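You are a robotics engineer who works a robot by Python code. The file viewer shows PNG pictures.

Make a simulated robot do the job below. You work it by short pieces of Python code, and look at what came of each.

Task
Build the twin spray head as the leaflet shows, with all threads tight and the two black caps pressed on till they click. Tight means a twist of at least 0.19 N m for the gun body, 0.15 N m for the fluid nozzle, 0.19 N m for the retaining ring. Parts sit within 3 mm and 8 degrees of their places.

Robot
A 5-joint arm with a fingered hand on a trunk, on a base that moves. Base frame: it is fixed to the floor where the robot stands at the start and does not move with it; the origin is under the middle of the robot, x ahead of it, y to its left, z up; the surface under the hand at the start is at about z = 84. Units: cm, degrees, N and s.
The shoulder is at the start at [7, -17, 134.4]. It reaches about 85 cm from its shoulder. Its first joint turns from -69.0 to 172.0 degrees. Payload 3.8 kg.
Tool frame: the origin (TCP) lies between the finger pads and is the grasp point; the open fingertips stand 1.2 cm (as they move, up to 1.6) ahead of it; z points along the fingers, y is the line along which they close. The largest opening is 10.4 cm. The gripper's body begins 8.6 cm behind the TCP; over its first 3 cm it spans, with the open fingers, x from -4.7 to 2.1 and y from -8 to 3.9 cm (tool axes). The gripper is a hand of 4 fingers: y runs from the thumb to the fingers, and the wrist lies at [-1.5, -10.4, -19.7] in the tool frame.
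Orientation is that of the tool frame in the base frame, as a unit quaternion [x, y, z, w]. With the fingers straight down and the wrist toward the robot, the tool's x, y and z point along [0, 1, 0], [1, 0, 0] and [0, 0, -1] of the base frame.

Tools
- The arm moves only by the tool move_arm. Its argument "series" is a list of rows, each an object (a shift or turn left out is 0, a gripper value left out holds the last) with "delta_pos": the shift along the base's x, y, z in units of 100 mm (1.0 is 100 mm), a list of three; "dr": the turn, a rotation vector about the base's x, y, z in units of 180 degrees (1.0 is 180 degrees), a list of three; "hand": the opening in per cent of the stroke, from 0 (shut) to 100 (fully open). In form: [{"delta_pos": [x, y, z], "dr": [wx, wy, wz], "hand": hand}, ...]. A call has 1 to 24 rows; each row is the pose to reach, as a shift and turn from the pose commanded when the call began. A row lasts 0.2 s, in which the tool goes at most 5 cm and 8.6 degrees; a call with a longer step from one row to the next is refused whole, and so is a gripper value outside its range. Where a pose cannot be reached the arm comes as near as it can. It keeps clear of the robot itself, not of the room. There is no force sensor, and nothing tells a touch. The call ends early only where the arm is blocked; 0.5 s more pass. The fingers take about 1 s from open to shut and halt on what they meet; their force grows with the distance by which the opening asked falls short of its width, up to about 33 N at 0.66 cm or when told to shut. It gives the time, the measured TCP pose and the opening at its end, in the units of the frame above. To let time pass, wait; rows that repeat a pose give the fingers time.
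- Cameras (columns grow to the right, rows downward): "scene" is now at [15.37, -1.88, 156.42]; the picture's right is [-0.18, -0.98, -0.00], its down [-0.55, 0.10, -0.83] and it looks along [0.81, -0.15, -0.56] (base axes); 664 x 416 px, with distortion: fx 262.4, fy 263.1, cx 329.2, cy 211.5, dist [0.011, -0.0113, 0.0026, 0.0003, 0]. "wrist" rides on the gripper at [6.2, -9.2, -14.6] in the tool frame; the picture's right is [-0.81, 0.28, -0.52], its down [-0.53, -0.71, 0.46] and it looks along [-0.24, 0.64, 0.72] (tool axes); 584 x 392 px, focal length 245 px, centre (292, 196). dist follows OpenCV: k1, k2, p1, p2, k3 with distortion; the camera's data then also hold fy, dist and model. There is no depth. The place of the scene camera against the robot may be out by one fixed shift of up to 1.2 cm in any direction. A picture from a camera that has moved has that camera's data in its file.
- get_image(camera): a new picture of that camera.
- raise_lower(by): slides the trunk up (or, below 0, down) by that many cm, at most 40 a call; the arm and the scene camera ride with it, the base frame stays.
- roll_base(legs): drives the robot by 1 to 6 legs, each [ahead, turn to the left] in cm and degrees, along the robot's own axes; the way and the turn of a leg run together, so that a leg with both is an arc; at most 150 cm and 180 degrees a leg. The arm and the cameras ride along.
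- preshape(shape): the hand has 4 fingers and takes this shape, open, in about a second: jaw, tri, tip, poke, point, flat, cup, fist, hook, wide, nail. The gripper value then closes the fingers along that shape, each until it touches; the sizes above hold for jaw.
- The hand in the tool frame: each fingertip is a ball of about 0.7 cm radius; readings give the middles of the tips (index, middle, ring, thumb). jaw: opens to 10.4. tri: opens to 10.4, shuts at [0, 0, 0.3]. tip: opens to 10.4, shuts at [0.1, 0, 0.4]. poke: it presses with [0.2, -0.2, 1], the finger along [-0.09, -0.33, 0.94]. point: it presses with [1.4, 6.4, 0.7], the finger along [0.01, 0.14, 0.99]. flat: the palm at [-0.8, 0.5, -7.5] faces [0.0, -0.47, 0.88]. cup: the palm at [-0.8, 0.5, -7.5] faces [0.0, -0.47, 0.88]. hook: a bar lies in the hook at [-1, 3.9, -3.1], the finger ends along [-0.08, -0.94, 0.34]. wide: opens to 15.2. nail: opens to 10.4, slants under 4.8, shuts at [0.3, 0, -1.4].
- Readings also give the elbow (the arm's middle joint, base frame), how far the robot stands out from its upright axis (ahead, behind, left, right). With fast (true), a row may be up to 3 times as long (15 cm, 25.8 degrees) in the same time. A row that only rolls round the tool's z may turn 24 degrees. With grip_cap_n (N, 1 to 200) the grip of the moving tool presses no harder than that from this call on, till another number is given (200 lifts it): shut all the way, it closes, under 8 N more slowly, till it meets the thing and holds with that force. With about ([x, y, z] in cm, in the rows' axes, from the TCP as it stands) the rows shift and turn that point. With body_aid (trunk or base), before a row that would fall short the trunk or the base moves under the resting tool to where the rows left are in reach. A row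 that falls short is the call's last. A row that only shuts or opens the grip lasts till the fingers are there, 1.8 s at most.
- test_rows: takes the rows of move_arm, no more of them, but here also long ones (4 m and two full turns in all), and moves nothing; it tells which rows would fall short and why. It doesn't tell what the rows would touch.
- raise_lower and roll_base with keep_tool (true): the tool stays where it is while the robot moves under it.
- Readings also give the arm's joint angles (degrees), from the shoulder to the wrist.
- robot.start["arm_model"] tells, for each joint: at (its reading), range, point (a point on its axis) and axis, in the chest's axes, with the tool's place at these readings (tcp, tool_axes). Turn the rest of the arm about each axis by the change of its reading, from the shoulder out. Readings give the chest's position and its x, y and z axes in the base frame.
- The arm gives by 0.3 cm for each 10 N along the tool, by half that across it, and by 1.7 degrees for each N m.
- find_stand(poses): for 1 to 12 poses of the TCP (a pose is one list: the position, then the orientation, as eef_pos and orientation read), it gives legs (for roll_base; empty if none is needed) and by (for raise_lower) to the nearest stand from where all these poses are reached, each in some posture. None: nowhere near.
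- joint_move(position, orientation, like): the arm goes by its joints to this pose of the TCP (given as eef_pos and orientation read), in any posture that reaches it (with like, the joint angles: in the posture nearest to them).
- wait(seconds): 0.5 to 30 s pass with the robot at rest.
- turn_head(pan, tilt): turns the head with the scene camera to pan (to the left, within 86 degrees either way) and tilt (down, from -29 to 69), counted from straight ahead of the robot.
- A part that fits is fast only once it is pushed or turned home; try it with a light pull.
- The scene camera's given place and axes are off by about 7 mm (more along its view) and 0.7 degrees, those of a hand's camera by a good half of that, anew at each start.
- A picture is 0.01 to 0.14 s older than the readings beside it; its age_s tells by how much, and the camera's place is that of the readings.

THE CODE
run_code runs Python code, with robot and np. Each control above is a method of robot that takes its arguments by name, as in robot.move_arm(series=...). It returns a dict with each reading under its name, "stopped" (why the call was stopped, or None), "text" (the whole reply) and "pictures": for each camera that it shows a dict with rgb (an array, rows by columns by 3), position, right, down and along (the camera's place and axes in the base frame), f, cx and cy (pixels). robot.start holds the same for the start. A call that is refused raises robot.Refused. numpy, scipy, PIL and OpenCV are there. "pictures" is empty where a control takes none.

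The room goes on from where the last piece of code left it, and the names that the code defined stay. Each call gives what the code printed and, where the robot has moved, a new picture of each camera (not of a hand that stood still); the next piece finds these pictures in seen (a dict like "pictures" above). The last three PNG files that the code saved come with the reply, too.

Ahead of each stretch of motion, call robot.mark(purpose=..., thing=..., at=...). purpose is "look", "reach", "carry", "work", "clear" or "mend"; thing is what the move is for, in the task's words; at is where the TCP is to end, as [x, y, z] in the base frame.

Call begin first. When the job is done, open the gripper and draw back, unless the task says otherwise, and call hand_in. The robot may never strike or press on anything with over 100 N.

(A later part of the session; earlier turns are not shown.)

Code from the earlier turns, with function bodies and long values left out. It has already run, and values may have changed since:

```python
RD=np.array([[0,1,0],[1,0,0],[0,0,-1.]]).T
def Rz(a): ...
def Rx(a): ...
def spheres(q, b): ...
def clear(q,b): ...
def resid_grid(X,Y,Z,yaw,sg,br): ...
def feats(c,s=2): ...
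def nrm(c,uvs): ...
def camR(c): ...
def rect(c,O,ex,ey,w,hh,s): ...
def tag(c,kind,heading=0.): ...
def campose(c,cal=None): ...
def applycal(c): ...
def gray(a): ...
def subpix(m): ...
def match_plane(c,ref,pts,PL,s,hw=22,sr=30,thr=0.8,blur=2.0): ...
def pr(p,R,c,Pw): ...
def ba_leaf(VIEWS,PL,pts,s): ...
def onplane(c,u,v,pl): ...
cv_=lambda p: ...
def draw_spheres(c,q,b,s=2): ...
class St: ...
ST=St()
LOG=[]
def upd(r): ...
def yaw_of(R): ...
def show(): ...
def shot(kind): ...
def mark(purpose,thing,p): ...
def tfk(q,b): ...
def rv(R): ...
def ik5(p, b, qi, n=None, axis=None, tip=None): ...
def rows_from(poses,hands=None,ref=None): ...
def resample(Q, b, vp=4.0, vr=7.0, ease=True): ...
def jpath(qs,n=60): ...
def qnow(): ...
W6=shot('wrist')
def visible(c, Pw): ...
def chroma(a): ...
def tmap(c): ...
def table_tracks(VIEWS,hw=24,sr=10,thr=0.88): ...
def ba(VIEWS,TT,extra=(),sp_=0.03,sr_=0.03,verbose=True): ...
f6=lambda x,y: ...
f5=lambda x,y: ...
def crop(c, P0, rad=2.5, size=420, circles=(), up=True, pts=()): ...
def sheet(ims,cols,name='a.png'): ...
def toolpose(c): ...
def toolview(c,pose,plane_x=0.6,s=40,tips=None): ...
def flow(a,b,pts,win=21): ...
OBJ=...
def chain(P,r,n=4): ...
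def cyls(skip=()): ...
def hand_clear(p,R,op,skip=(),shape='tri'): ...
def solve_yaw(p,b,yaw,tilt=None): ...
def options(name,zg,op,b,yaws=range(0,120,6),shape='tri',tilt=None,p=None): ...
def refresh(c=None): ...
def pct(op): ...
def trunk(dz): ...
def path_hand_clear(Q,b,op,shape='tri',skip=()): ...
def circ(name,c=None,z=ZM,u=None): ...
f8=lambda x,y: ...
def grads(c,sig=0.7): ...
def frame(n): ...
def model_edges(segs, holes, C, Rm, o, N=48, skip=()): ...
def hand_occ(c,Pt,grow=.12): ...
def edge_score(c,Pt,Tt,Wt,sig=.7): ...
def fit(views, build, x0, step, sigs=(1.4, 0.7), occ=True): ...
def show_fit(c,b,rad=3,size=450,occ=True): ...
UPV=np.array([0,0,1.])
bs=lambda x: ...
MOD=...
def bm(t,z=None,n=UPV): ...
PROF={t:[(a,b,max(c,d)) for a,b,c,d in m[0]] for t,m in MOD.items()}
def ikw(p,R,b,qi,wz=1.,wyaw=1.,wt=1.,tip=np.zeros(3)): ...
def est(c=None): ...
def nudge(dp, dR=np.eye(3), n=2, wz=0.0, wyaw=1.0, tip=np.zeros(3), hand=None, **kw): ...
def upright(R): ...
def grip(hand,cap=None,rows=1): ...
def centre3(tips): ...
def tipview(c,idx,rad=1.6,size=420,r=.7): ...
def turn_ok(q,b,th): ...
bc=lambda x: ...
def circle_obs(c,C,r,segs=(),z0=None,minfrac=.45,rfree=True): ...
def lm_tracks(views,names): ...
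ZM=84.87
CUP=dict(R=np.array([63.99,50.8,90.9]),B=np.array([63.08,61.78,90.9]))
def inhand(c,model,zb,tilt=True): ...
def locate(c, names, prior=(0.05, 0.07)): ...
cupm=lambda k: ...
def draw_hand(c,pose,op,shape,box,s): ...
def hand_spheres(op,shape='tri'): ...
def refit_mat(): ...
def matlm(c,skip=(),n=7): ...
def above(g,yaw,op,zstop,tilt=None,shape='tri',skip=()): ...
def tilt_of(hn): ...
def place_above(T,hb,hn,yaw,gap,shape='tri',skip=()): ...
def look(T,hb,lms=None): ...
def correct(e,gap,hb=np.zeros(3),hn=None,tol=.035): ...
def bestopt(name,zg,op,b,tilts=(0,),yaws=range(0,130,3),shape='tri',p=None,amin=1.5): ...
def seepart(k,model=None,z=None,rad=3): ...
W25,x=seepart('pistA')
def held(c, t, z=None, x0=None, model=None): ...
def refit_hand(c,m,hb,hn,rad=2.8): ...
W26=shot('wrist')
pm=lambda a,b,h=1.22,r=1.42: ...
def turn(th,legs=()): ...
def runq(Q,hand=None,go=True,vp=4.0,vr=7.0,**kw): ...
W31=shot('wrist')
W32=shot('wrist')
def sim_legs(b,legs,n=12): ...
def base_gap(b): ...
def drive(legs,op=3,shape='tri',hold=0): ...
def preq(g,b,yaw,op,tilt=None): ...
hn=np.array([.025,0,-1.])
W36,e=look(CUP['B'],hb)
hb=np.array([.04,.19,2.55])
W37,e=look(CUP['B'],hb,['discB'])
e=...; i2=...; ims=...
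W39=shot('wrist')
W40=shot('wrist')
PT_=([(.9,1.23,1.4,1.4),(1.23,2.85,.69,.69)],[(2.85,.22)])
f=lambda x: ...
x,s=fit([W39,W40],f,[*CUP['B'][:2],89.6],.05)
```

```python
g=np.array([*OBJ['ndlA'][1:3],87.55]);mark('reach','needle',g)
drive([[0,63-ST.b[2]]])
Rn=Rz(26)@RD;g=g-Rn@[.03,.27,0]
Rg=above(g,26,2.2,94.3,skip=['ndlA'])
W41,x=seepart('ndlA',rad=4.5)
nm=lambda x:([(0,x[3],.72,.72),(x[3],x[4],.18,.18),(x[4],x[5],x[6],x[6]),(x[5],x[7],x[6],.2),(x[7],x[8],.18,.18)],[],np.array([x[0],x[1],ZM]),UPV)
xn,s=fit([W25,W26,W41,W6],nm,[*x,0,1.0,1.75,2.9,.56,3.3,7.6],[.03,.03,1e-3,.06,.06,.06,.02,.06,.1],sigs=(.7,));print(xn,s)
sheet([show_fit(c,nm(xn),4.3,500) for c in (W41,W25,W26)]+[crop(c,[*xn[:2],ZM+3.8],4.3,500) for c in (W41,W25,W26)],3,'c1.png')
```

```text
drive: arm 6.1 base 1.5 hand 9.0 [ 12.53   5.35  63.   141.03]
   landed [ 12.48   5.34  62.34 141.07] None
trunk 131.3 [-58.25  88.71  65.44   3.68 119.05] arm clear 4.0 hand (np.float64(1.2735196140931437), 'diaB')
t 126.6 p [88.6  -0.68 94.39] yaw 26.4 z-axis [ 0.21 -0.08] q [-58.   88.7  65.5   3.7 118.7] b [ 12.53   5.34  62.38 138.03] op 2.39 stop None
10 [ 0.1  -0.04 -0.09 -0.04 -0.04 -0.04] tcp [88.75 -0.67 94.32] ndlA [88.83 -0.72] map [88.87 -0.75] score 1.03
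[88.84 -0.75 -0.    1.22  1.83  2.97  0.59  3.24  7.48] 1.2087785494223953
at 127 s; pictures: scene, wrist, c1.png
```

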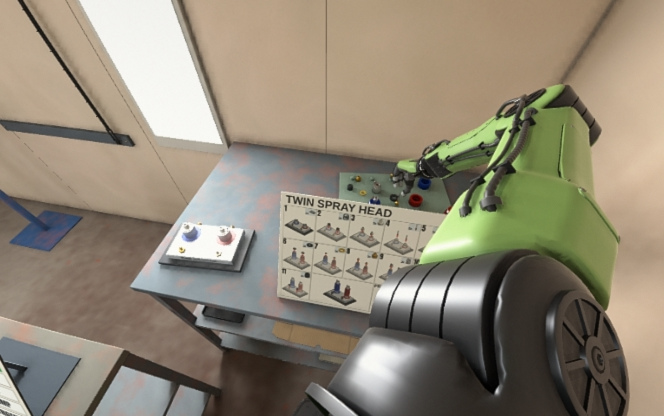

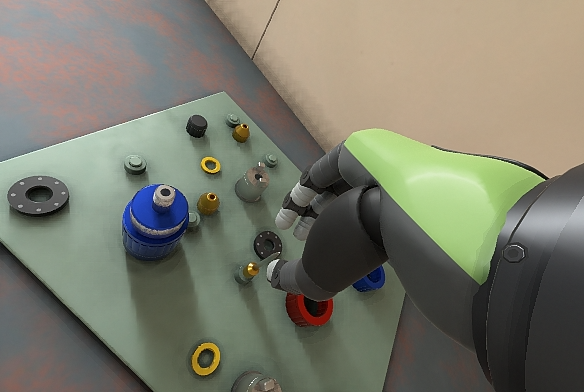

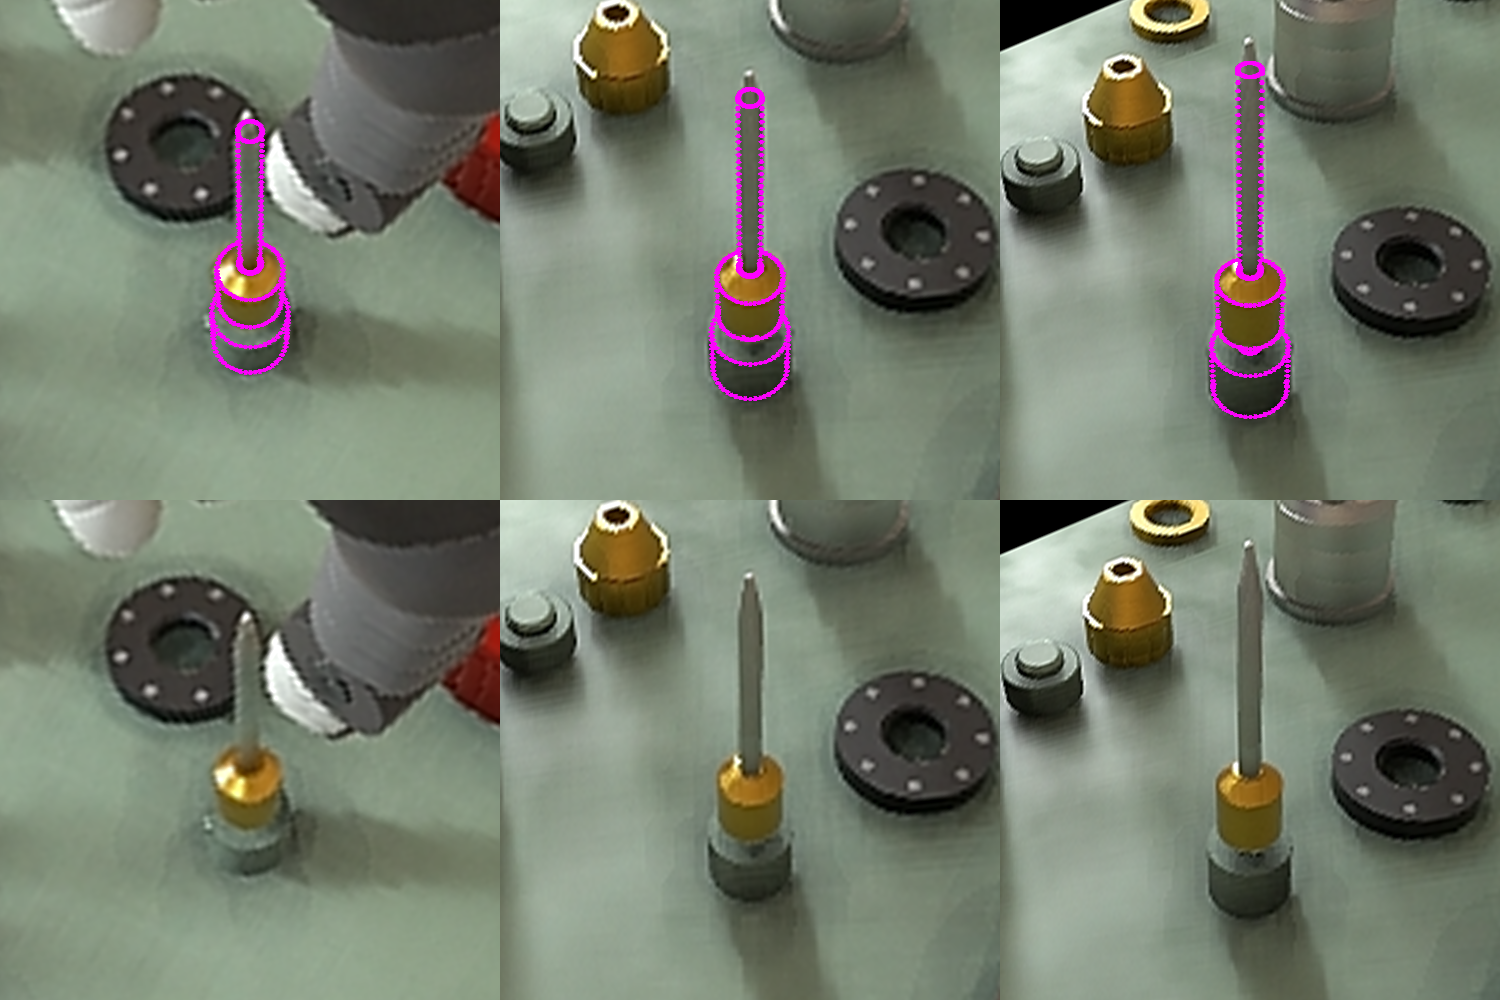

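```python
MOD['needle']=([(0,1.22,.72,.72),(1.22,1.83,.18,.18),(1.83,2.97,.58,.58),(2.97,3.24,.58,.2),(3.24,7.3,.18,.18),(7.3,8.0,.18,.05)],[])
NDL=([(0,1.83,.17,.17)]+MOD['needle'][0][2:],[])
PROF['needle']=[(a,b,max(c,d)) for a,b,c,d in MOD['needle'][0]]
def godown(g):
    dz=0
    if np.hypot(*(g-ST.pe)[:2])>.06: d,_=nudge([g[0]-ST.pe[0],g[1]-ST.pe[1],0],n=1);dz=d[2]
    trunk(g[2]-ST.pe[2]-dz);show()
g=np.array([88.84,-.74,87.65])-ST.Re@[.03,.27,0];godown(g)
W42=shot('wrist');print(locate(W42,matlm(W42))[1]);est(W42);hb,hn,x,s=held(W42,'needle',x0=[88.84,-.74]);print(hb,x,s)
ims=[show_fit(W42,bm('needle',ZM)(x),4,600)]
if abs(hb[0]-.03)<.15 and abs(hb[1]-.27)<.17:
    grip(0,cap=5);print(ST.tips[[0,1,3]],ST.op,centre3(ST.tips))
    W43=shot('wrist');W43['dp']=W42['dp'];print(locate(W43,matlm(W43))[1]);ims.append(show_fit(W43,bm('needle',ZM)(x),4,600))
sheet(ims,2,'c1.png')
```

```text
t 129.2 p [88.67 -1.21 87.67] yaw 26.3 z-axis [0. 0.] q [-58.   88.2  65.1   4.1 118.4] b [ 12.62   5.28  62.38 131.61] op 2.39 stop None
[ 0.03 -0.    0.   -0.18  0.    0.08]
[0.3  0.22 2.76] [88.8  -0.71] 1.0600417585003907
at 129 s; pictures: scene, wrist, c1.png
```

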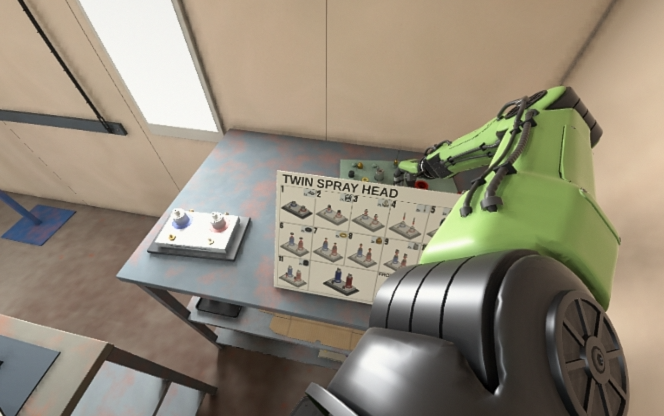

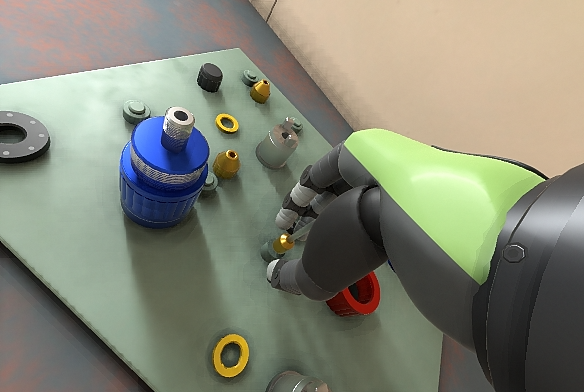

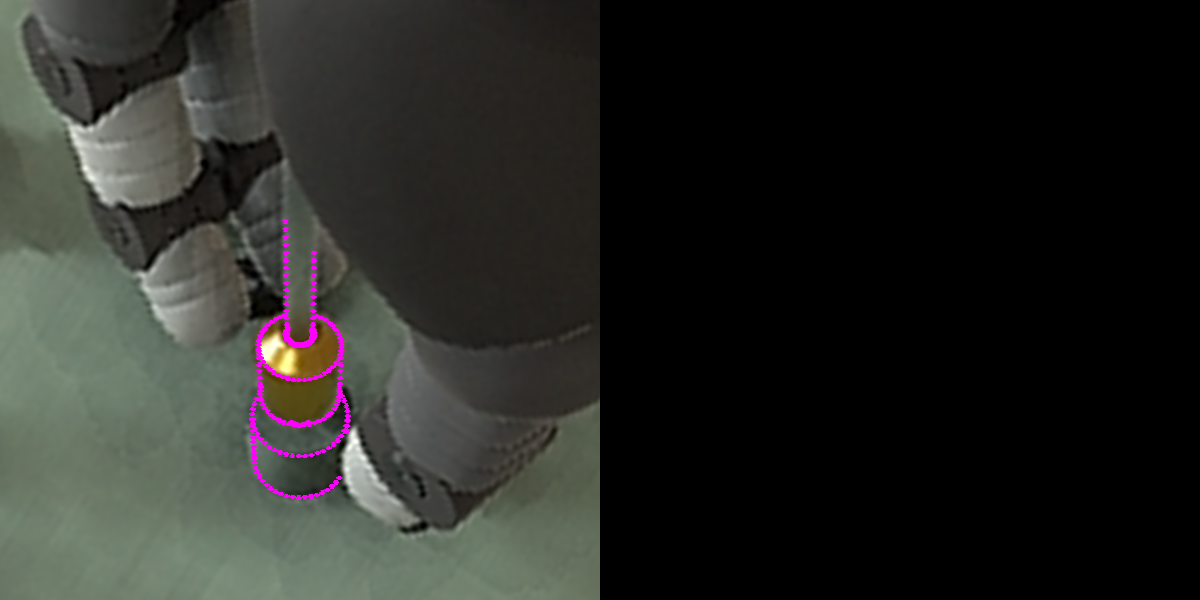

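```python
pb=ST.pe.copy();dv=ST.Re@[.24,-.04,0];d,_=nudge([dv[0],dv[1],0],n=1,wz=.3,wyaw=.3);show()
W42=shot('wrist');print(locate(W42,matlm(W42))[1]);est(W42);print(d,ST.pe-pb);hb,hn,x,s=held(W42,'needle',x0=[88.84,-.74]);print(hb,x,s)
ims=[show_fit(W42,bm('needle',ZM)(x),4,600)]
if abs(hb[0]-.03)<.15 and abs(hb[1]-.27)<.17:
    grip(0,cap=5);print(ST.tips[[0,1,3]],ST.op,centre3(ST.tips))
    W43=shot('wrist');print(locate(W43,matlm(W43))[1]);ims.append(show_fit(W43,bm('needle',ZM)(x),4,600))
sheet(ims,2,'c1.png')
```

```text
t 129.6 p [88.48 -0.82 87.45] yaw 26.2 z-axis [ 0.11 -0.04] q [-58.   88.3  65.8   3.4 118.5] b [ 12.65   5.3   62.38 131.61] op 2.39 stop None
[-0.02 -0.11  0.02  0.    0.06  0.01]
[-0.14  0.2  -0.07] [-0.22  0.15 -0.09]
[0.08 0.37 2.66] [88.82 -0.7 ] 0.9951051806266523
[[ 0.93  0.88  0.43]
 [-0.9   0.92  0.38]
 [ 0.05 -0.99  0.24]] 0.41 (array([-0.  ,  0.18]), np.float64(1.1670840085952756))
[-0.02 -0.03  0.03  0.01  0.04  0.02]
at 131 s; pictures: scene, wrist, c1.png
```

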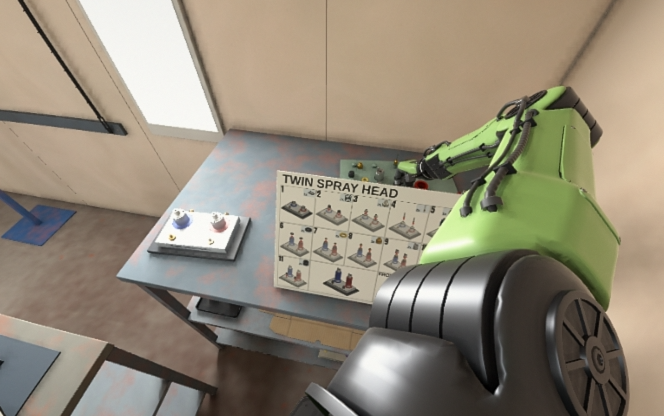

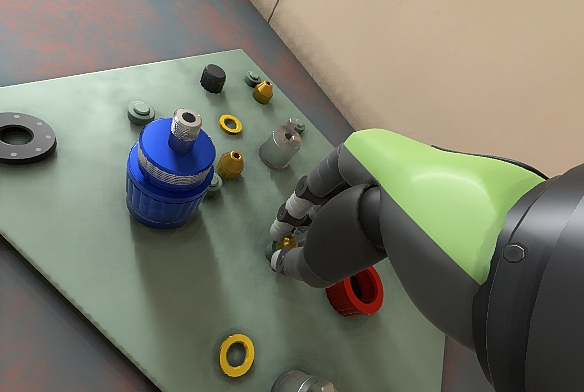

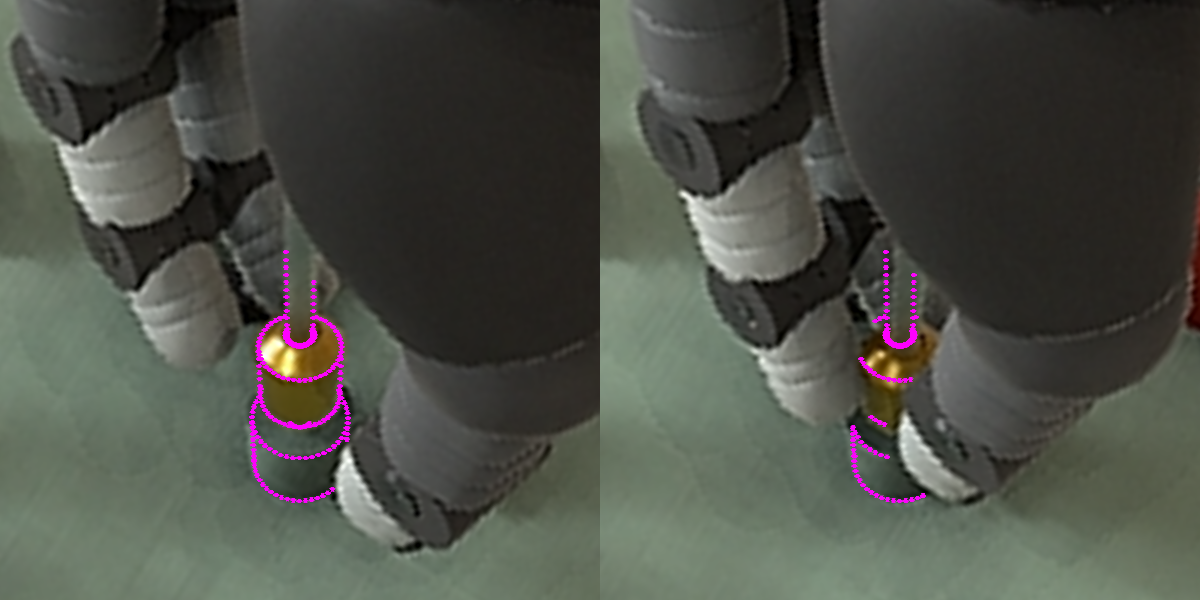

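```python
est(W43);hb,hn,x,s=held(W42,'needle',x0=[88.84,-.74])
mark('carry','needle',CUP['R']+[0,0,3])
trunk(146-ST.b[3]);show();print(ST.tips[[0,1,3]]);OBJ['ndlA']=('holder',*OBJ['ndlA'][1:3])
def avgshot(kind='wrist',n=4):
    c=shot(kind);A=[c['rgb'].astype(np.float32)]+[robot.get_image(camera=kind)['pictures'][kind]['rgb'].astype(np.float32) for i in range(n-1)]
    c['rgb']=np.clip(np.mean(A,0)+.5,0,255).astype(np.uint8);return c
W44=avgshot();xx,ims=refit_hand(W44,NDL,hb,hn,3.2);p,R=toolpose(W44)
sheet(ims+[crop(W44,p+R@[hb[0],hb[1],hb[2]-4],3.2,500)][:0]+[crop(W44,p+R@[hb[0],hb[1],1.5],2,500,pts=[p+R@hb])],3,'c1.png')
```

```text
t 133.1 p [ 88.59  -0.97 101.88] yaw 26.2 z-axis [-0.11  0.04] q [-57.9  88.2  65.8   3.4 118.3] b [ 12.71   5.4   62.38 145.83] op 0.41 stop None
[[ 0.93  0.88  0.43]
 [-0.92  0.8   0.38]
 [ 0.02 -0.86  0.35]]
in hand: was [ 0.08  0.37 -0.   -0.  ] free [ 0.02  0.63  0.   -0.1 ] 1.13 no tilt [0.05 0.4 ] 1.09
at 133 s; pictures: scene, wrist, c1.png
```

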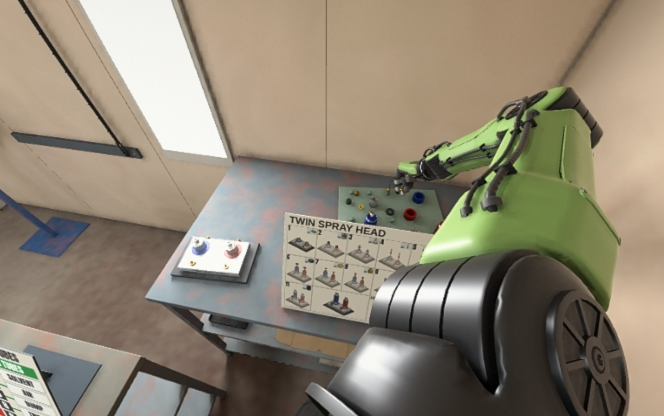

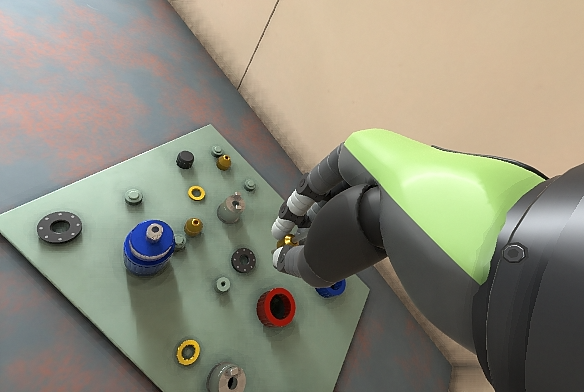

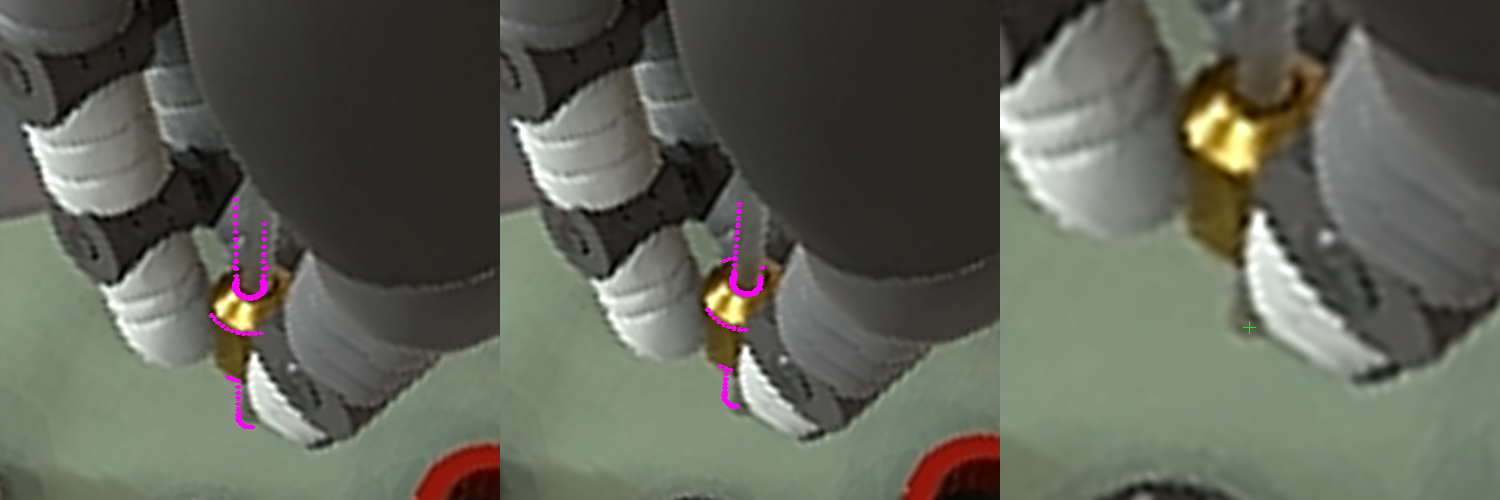

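```python
hb=np.array([.07,.39,2.63]);hn=np.array([0,0,-1.])
ZP=92.45;HOLE={}
for k,cs in (('R',(W31,W32)),('B',(W39,W40))):
    for c in cs:
        x,s=fit([c],lambda x:(*PT_,np.array([x[0],x[1],ZP-2.85]),UPV,[(.9,1.4)]),CUP[k][:2],.04);print(k,x-CUP[k][:2],s);HOLE[k]=np.r_[x,ZP] if k not in HOLE else (HOLE[k]+np.r_[x,ZP])/2
drive([[0,101-ST.b[2]]],hold=2)
place_above(HOLE['R'],hb,hn,88,1.6)
ALM=['discR','discB']
W45,e=look(HOLE['R'],hb)
def pairview(c,T,hb,rad=2,size=600,r=.22):
    p,R=toolpose(c);Pn=p+R@hb;return crop(c,(Pn+T)/2,rad,size,[(T,r),(Pn,.17),(T,.69)])
sheet([pairview(W45,HOLE['R'],hb)],1,'c1.png')
```

```text
R [-0.01  0.08] 1.3547195385101438
R [-0.    0.08] 1.2427411387138525
B [0.01 0.02] 1.3091306971581311
B [-0.    0.02] 0.8566125541340434
drive: arm 5.6 base 1.3 hand 5.8 [ 12.71   5.4  101.   145.83]
   landed [ 12.6    5.34 101.45 145.88] None
trunk 140.5 [-53.37  87.2   80.59   1.37  97.98] arm clear 3.9
t 138.6 p [64.17 50.38 96.71] yaw 88.0 z-axis [0. 0.] q [-53.4  87.2  80.2   1.8  98. ] b [ 12.48   5.3  101.44 141.99] op 0.46 stop None
['discR', 'discB'] [ 0.17  0.03 -0.    0.   -0.04  0.  ] res 0.17 err [ 0.17 -0.1   1.67]
at 139 s; pictures: scene, wrist, c1.png
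```

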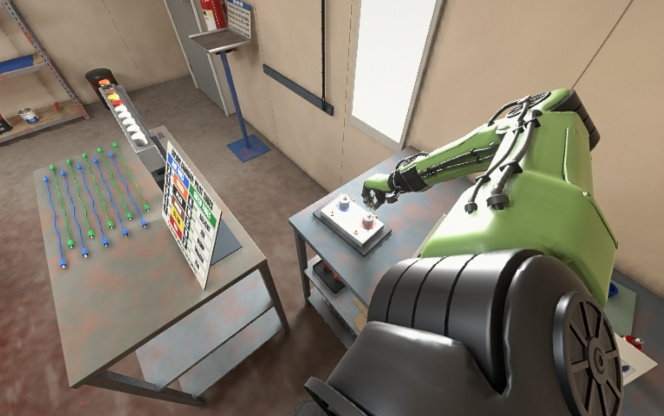

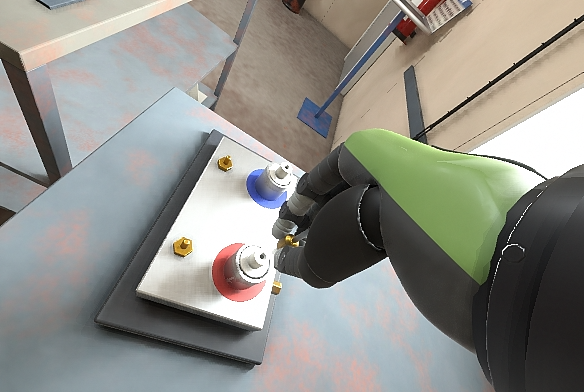

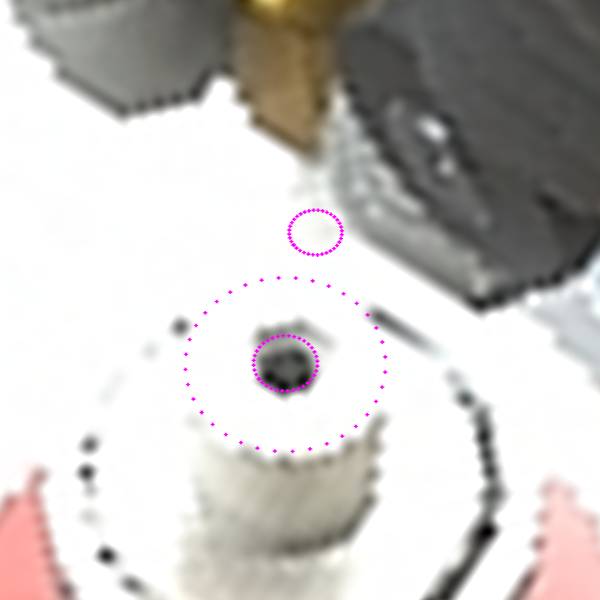

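```python
correct(e,.25,hb)
W46,e=look(HOLE['R'],hb)
sheet([pairview(W46,HOLE['R'],hb,1.6),crop(avgshot(),HOLE['R'],1.6,600)],2,'c1.png')
```

```text
['discR', 'discB'] [ 0.03 -0.01 -0.01 -0.03 -0.01  0.  ] res 0.12 err [0.07 0.03 0.26]
at 140 s; pictures: scene, wrist, c1.png
```

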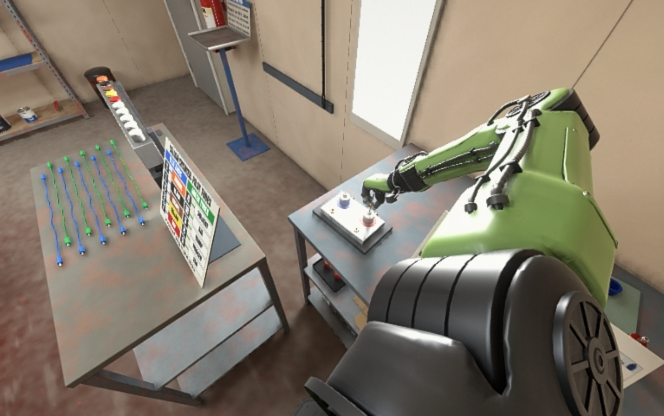

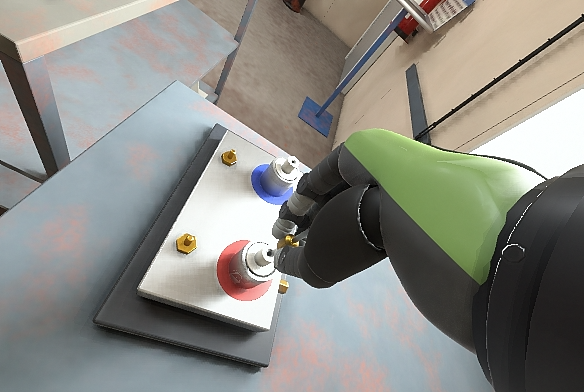

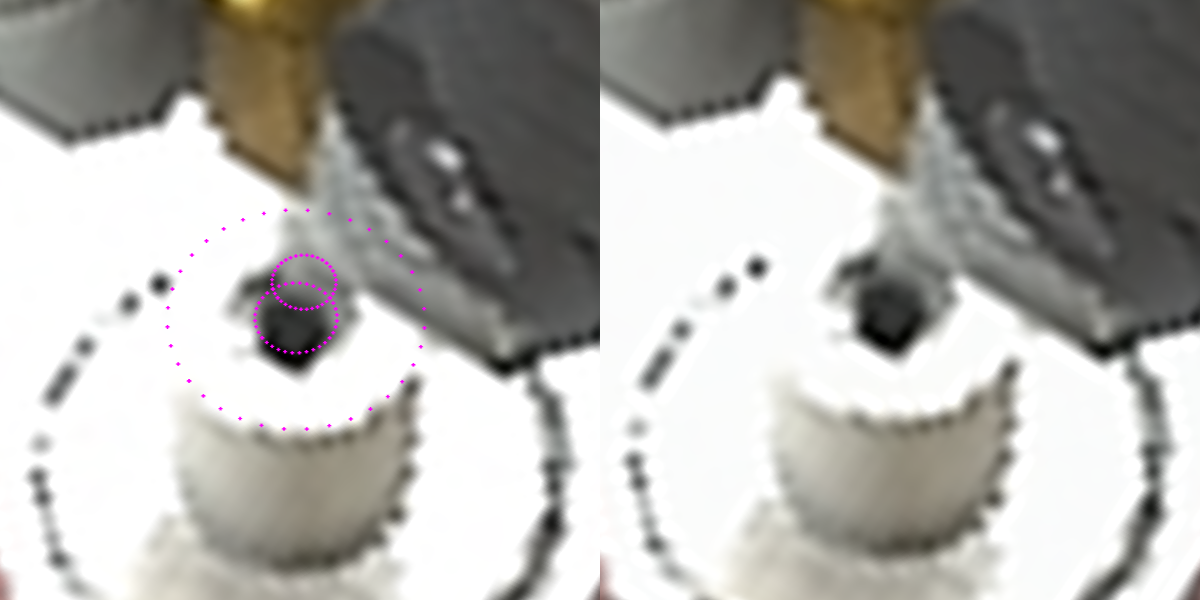

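```python
correct(np.array([.08,.01,e[2]]),-1.3,hb)
W47,e=look(HOLE['R'],hb);xx,ims=refit_hand(W47,(NDL[0][1:],[]),hb,hn,3.2);print(ST.tips[[0,1,3]])
sheet(ims[:1],1,'c1.png')
```

```text
['discR', 'discB'] [ 0.09  0.06  0.04  0.04 -0.05  0.  ] res 0.07 err [-0.08  0.13 -1.3 ]
in hand: was [0.07 0.39 0.   0.  ] free [-0.02  0.14  0.    0.07] 1.55 no tilt [0.02 0.37] 1.48
[[ 0.94  0.93  0.36]
 [-0.95  0.77  0.46]
 [ 0.   -0.93  0.31]]
at 142 s; pictures: scene, wrist, c1.png
```

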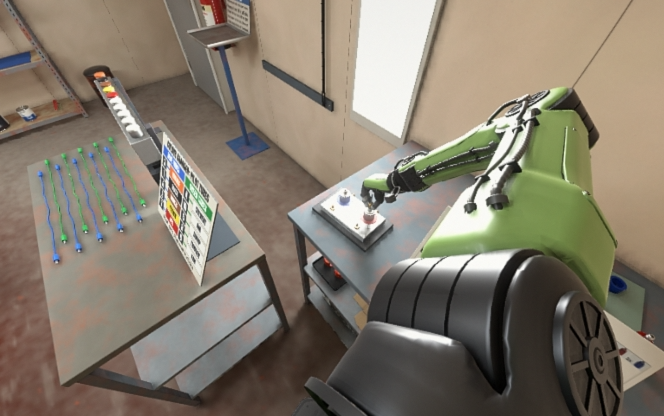

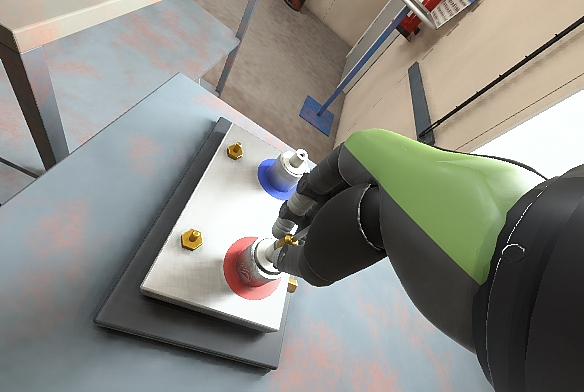

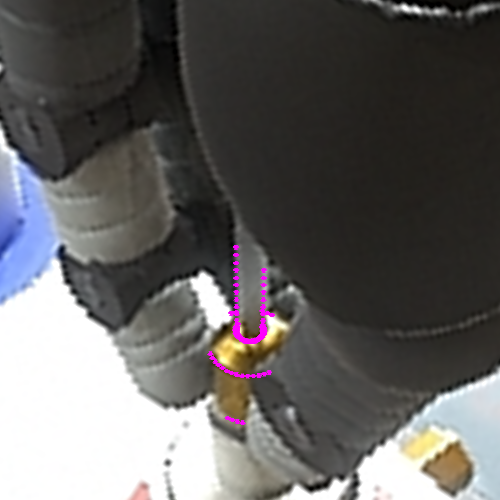

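```python
mark('clear','needle',ST.p+[0,0,9.3])
grip(pct(2.4));W48=shot('wrist');locate(W48,ALM)
trunk(148.3-ST.b[3]);show()
W49=shot('wrist');print(locate(W49,ALM)[:2])
NT=(NDL[0][1:],[])
f=lambda x:(*NT,np.array([*HOLE['R'][:2],x[0]])+[x[1],x[2],0],np.array([x[3],x[4],1]))
x,s=fit([W48,W49],f,[ZP-1.83,0,0,0,0],[.05,.03,.03,.01,.01]);print(x.round(3),s)
sheet([show_fit(c,f(x),3.6,500) for c in (W48,W49)]+[crop(W49,HOLE['R']+[0,0,2],4,500)],3,'c1.png')
```

```text
t 145.4 p [ 64.03  50.54 102.96] yaw 87.8 z-axis [0. 0.] q [-53.4  87.3  80.8   1.2  98.2] b [ 12.57   5.23 101.44 148.38] op 2.41 stop None
(['discR', 'discB'], array([ 0.01,  0.02,  0.01,  0.02, -0.01,  0.  ]))
[90.87  0.06  0.04 -0.05 -0.03] 1.5184020908295968
at 145 s; pictures: scene, wrist, c1.png
```

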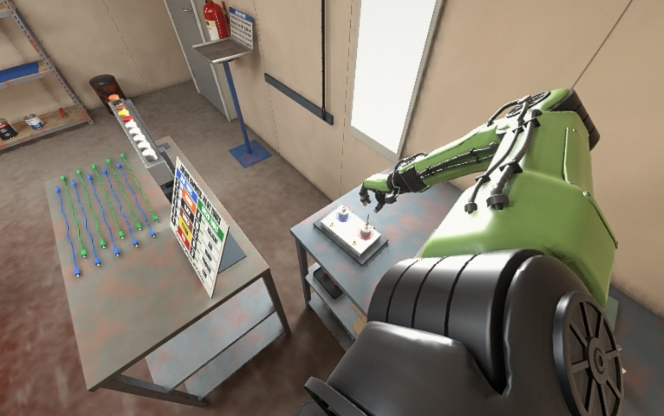

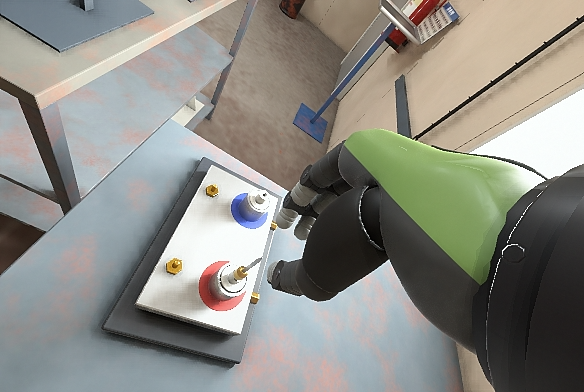

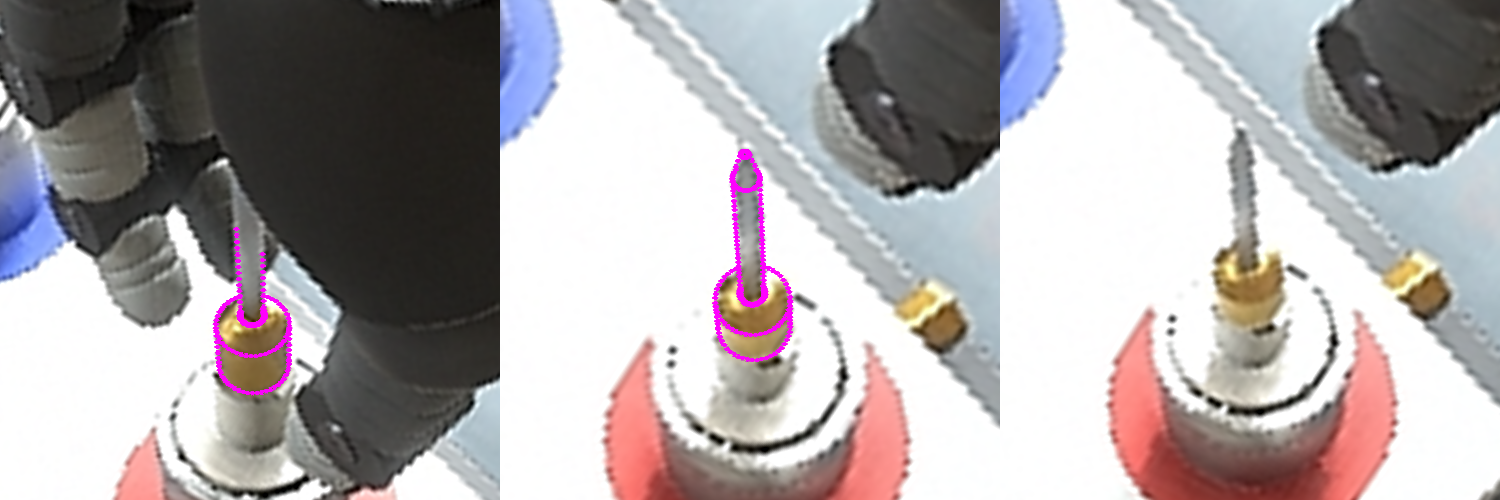

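```python
OBJ['cupR']=('cupN',*CUP['R'][:2],87.52);PROF['cupN']=[(0,3.38,1.8),(3.38,6.7,.75),(6.7,11.4,.55)]
g=np.array([*OBJ['ndlB'][1:3],87.6]);mark('reach','needle',g)
legs=[[-4.5,52.5-ST.b[2]],[6.2,0]];bT=sim_legs(ST.b,legs)[-1];print(bT);bestopt('ndlB',87.6,2.2,bT,(4,5,6),yaws=range(10,30),amin=1)
Rn=Rz(20)@RD@Rx(-5.5);g=g-Rn@[.03,.3,0]
preq(g,bT,20,2.2,(-5.5,0));drive(legs)
bestopt('ndlB',87.6,2.2,ST.b,(4,5,6),yaws=range(10,30),amin=1,p=g)
```

```text
[ 15.36   5.9   52.5  148.38]
ndlB [15.36  5.9  52.5 ] tilt 4 yaws 21 21 best yaw 21 z 114.2 arm 1.2 hand 2.4 capB [-64. 117.  45.  23. 143.]
ndlB [15.36  5.9  52.5 ] tilt 5 yaws 20 22 best yaw 20 z 114.7 arm 1.7 hand 2.4 capB [-64. 116.  47.  20. 144.]
ndlB [15.36  5.9  52.5 ] tilt 6 yaws 18 22 best yaw 18 z 115.7 arm 2.4 hand 2.3 capB [-64. 116.  49.  16. 145.]
drive: arm 12.4 base 0.8 hand 13.6 [ 15.37   5.86  52.51 148.41]
   landed [ 15.24   5.65  52.94 148.24] None
ndlB [15.24  5.65 52.94] tilt 4 yaws 21 22 best yaw 21 z 114.7 arm 1.5 hand 2.3 capB [-64. 116.  45.  22. 143.]
ndlB [15.24  5.65 52.94] tilt 5 yaws 20 23 best yaw 20 z 115.2 arm 2.0 hand 2.2 capB [-64. 116.  47.  19. 143.]
ndlB [15.24  5.65 52.94] tilt 6 yaws 18 23 best yaw 18 z 116.1 arm 2.6 hand 2.2 capB [-64. 116.  49.  15. 145.]
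at 151 s; pictures: scene, wrist
```

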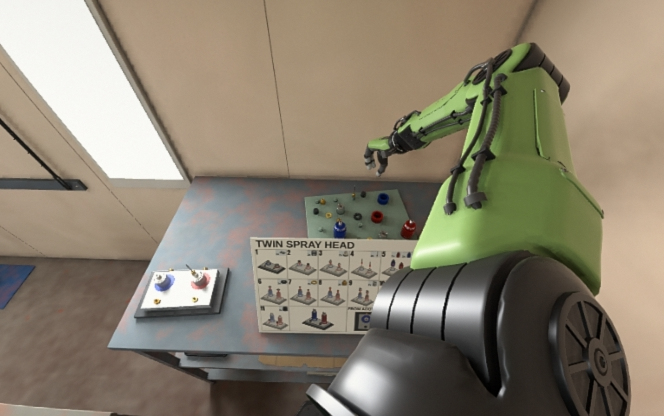

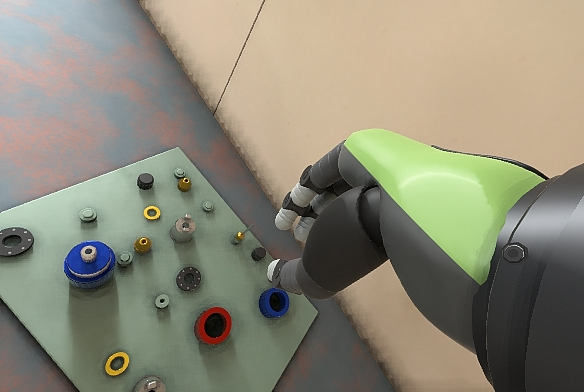

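```python
print(clear(ST.q,ST.b-[0,0,0,ST.p[2]-87.6]).min())
trunk(94.4-ST.p[2]);show()
W50,x=seepart('ndlB',rad=4.5)
g=np.array([*x,87.6])-ST.Re@[.03,.3,0];g[2]=87.6;print(g-ST.pe)
```

```text
5.773858952437974
t 152.9 p [92.9  -3.57 94.55] yaw 30.2 z-axis [ 1.08 -0.73] q [-57.6 100.1  66.    9.2 118.2] b [ 15.37   6.    52.92 132.82] op 2.27 stop None
8 [ 0.02  0.08 -0.05 -0.02 -0.01  0.04] tcp [92.82 -3.47 94.44] ndlB [102.68   1.46] map [102.73   1.43] score 1.00
[ 9.61  4.76 -6.84]
at 153 s; pictures: scene, wrist, c1.png
```

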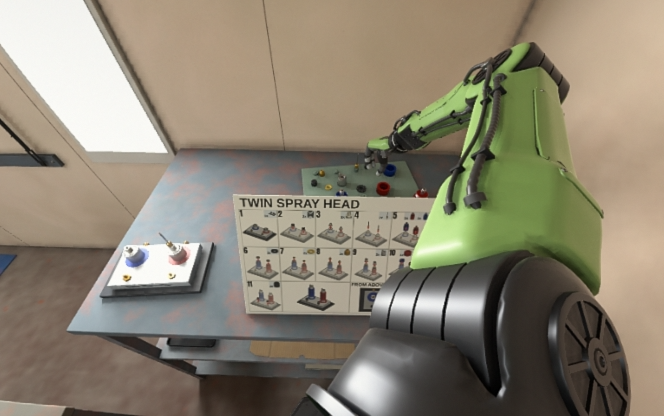

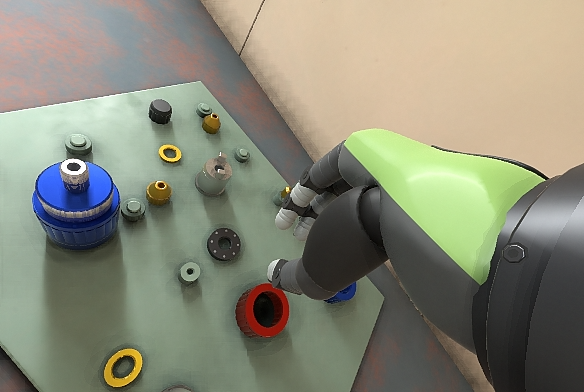

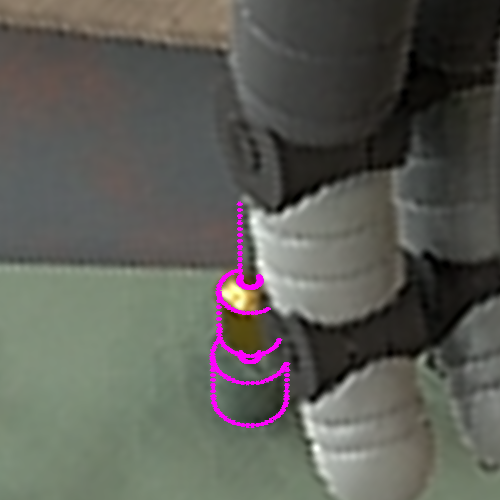

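```python
for r in LOG[-4:]: print(r['text'][:420].replace('\n',' | '),'\n',[k for k in r if k not in LOG[0]])
```

```text
time_s: 145.4 | eef_pos: [78.39, 22.57, 102.96] | orientation: [0.211, 0.977, 0.0, 0.0] | opening: 2.41 | shape: tri | fingertips: [[0.91, 1.89, 0.42], [-0.92, 1.97, 0.41], [-2.52, -0.66, -5.65], [-0.05, -2.05, 0.3]] | joint angles: [-53.4, 87.3, 0.0, 80.8, 0.0, 1.2, 98.2] | elbow: [64.79, -1.75, 144.88] | trunk travel left (down, up): [-93.5, 0.5] | robot x, y, heading: [13.5, 0.26, 79.4] | stands out: [39.7, 27.2, 30.9, 64.5] | chest po 
 []
time_s: 146.8 | eef_pos: [87.39, 26.21, 109.77] | orientation: [0.29, 0.957, 0.002, 0.012] | opening: 2.27 | shape: tri | fingertips: [[0.91, 1.89, 0.42], [-0.94, 1.91, 0.41], [-2.52, -0.66, -5.65], [0.03, -1.96, 0.33]] | joint angles: [-57.7, 100.2, 0.0, 66.1, 0.0, 8.8, 118.3] | elbow: [65.51, 4.4, 149.23] | out of reach, approached as far as the arm can: row 5 (row 5: the arm can't take that pose from this posture; short by 3.8 cm 
 ['out of reach, approached as far as the arm can', "joints allow a turn about the tool's z of"]
time_s: 150.6 | eef_pos: [84.46, -38.49, 109.82] | orientation: [0.656, 0.754, -0.002, 0.01] | opening: 2.27 | shape: tri | fingertips: [[0.91, 1.89, 0.42], [-0.94, 1.91, 0.41], [-2.52, -0.66, -5.65], [0.03, -1.96, 0.33]] | joint angles: [-57.6, 100.1, 0.0, 66.0, 0.0, 9.2, 118.2] | elbow: [53.83, -36.56, 148.94] | trunk travel left (down, up): [-93.5, 0.5] | robot x, y, heading: [16.8, -0.33, 30.7] | stands out: [44.3, 27.2, 30.9, 72.8] 
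 []
time_s: 152.9 | eef_pos: [84.65, -38.43, 94.55] | orientation: [0.656, 0.754, -0.003, 0.011] | opening: 2.27 | shape: tri | fingertips: [[0.91, 1.89, 0.42], [-0.94, 1.91, 0.41], [-2.52, -0.66, -5.65], [0.03, -1.96, 0.33]] | joint angles: [-57.6, 100.1, 0.0, 66.0, 0.0, 9.2, 118.2] | elbow: [53.81, -36.65, 133.6] | trunk travel left (down, up): [-78.1, 15.9] | robot x, y, heading: [16.79, -0.34, 30.7] | stands out: [44.4, 27.2, 30.9, 72.7 
 []
at 153 s; pictures: none, as the robot has not moved
```

```python
def short(r): return [k+': '+str(r[k]) for k in r if 'out of reach' in k]
def runq(Q,hand=None,go=True,vp=3.0,vr=5.5,depth=0,**kw):
    c=min(clear(q,ST.b).min() for q in Q)
    if c<0: print('clear',c);return False
    for k in (1,.75,.55,.4):
        Qs=resample(Q,ST.b,vp*k,vr*k);F=[tfk(q,ST.b) for q in Qs];ref=tfk(Q[0],ST.b)
        t=robot.test_rows(series=rows_from(F[:24],hand,ref))['text'].split('\n')[0]
        if 'would fall short' not in t: break
    else: print(len(Qs),t);return False
    if not go: print(len(Qs),'clear %.1f'%c,t);return False
    for i in range(0,len(Qs),24):
        upd(robot.move_arm(series=rows_from(F[i:i+24],hand,ref),**kw));ref=F[min(i+23,len(F)-1)]
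        if ST.r['stopped']: print('STOPPED',ST.r['stopped']);return False
        if short(ST.r):
            print('SHORT',short(ST.r)[0][:160])
            if depth: return False
            qn=qnow();j=np.linalg.norm(Q-qn,axis=1).argmin()
            if j>=len(Q)-2: break
            return runq(Q[j:]+(qn-Q[j])*np.linspace(1,0,len(Q)-j)[:,None],hand,True,vp*.6,vr*.6,1,**kw)
    ok=np.linalg.norm(ST.p-F[-1][0])<1
    if not ok: print('NOT THERE',ST.p,F[-1][0])
    return ok
g=np.array([102.71,1.44,87.6])-Rz(20.5)@RD@Rx(-5.5)@[.03,.3,0];g[2]=87.6
s,R=solve_yaw(g,ST.b,20.5,(-5.5,0));zt,qg=max(s,key=lambda a:a[0]);print(zt,qg,clear(qg,(*ST.b[:3],zt)).min())
Q=jpath([qnow(),qg]);print(path_hand_clear(Q,ST.b,2.3))
assert runq(Q);trunk(94.4-ST.p[2]);show()
W50,x=seepart('ndlB',rad=4.5)
g=np.array([*x,87.6])-ST.Re@[.03,.3,0];g[2]=87.6;print(g-ST.pe)
```

```text
115.29720661714141 [-62.55 114.66  48.23  18.3  141.68] 2.1411705392685914
(np.float64(6.209681454978286), 'ringR')
t 156.8 p [102.23   1.25  94.51] yaw 20.5 z-axis [5.18 1.85] q [-62.6 114.7  48.5  18.  141.7] b [ 15.12   5.78  52.92 122.37] op 2.27 stop None
7 [ 0.09 -0.   -0.18  0.04 -0.06  0.01] tcp [102.36   1.3   94.48] ndlB [102.63   1.43] map [102.73   1.43] score 0.88
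[ 0.   -0.01 -6.88]
at 157 s; pictures: scene, wrist, c1.png
```

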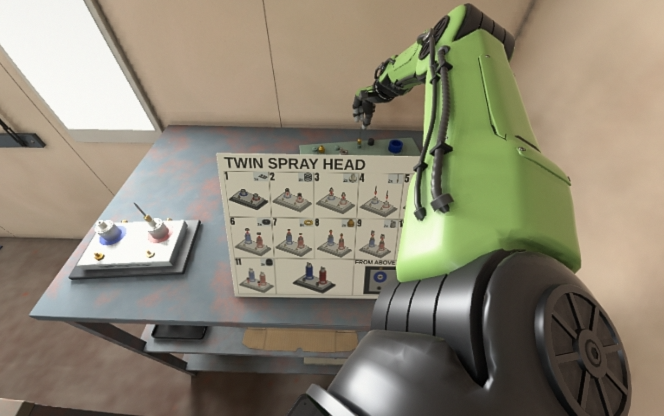

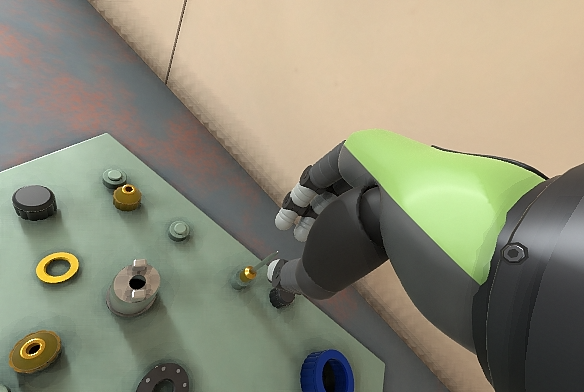

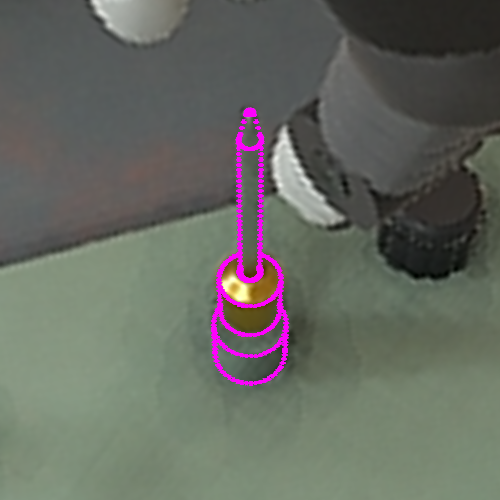

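```python
godown(g)
W51=shot('wrist');print(locate(W51,matlm(W51))[1]);est(W51);hb,hn,x,s=held(W51,'needle',x0=x);hc=hb+hn*2.4;print(hb,hn,hc,x,s)
ims=[show_fit(W51,bm('needle',ZM)(x),3.5,500)]
if abs(hc[0]-.03)<.17 and abs(hc[1]-.3)<.2:
    grip(0,cap=5);print(ST.tips[[0,1,3]],ST.op,centre3(ST.tips))
    W52=shot('wrist');print(locate(W52,matlm(W52))[1]);ims.append(show_fit(W52,bm('needle',ZM)(x),3.5,500))
sheet(ims,2,'c1.png')
```

```text
t 158.2 p [102.15   1.23  87.62] yaw 20.5 z-axis [5.18 1.85] q [-62.7 114.7  48.6  17.8 141.8] b [ 15.21   5.97  52.92 115.45] op 2.27 stop None
[ 0.1  -0.09 -0.12  0.08 -0.07  0.09]
[-0.02  0.07  2.67] [-0.   0.1 -1. ] [-0.02  0.3   0.28] [102.7    1.44] 0.9054677745952524
[[ 0.88  1.01  0.39]
 [-0.89  0.95  0.37]
 [-0.06 -0.91  0.19]] 0.35 (array([0.02, 0.24]), np.float64(1.153691922521443))
[-0.01  0.07 -0.04  0.09 -0.04  0.11]
at 160 s; pictures: scene, wrist, c1.png
```

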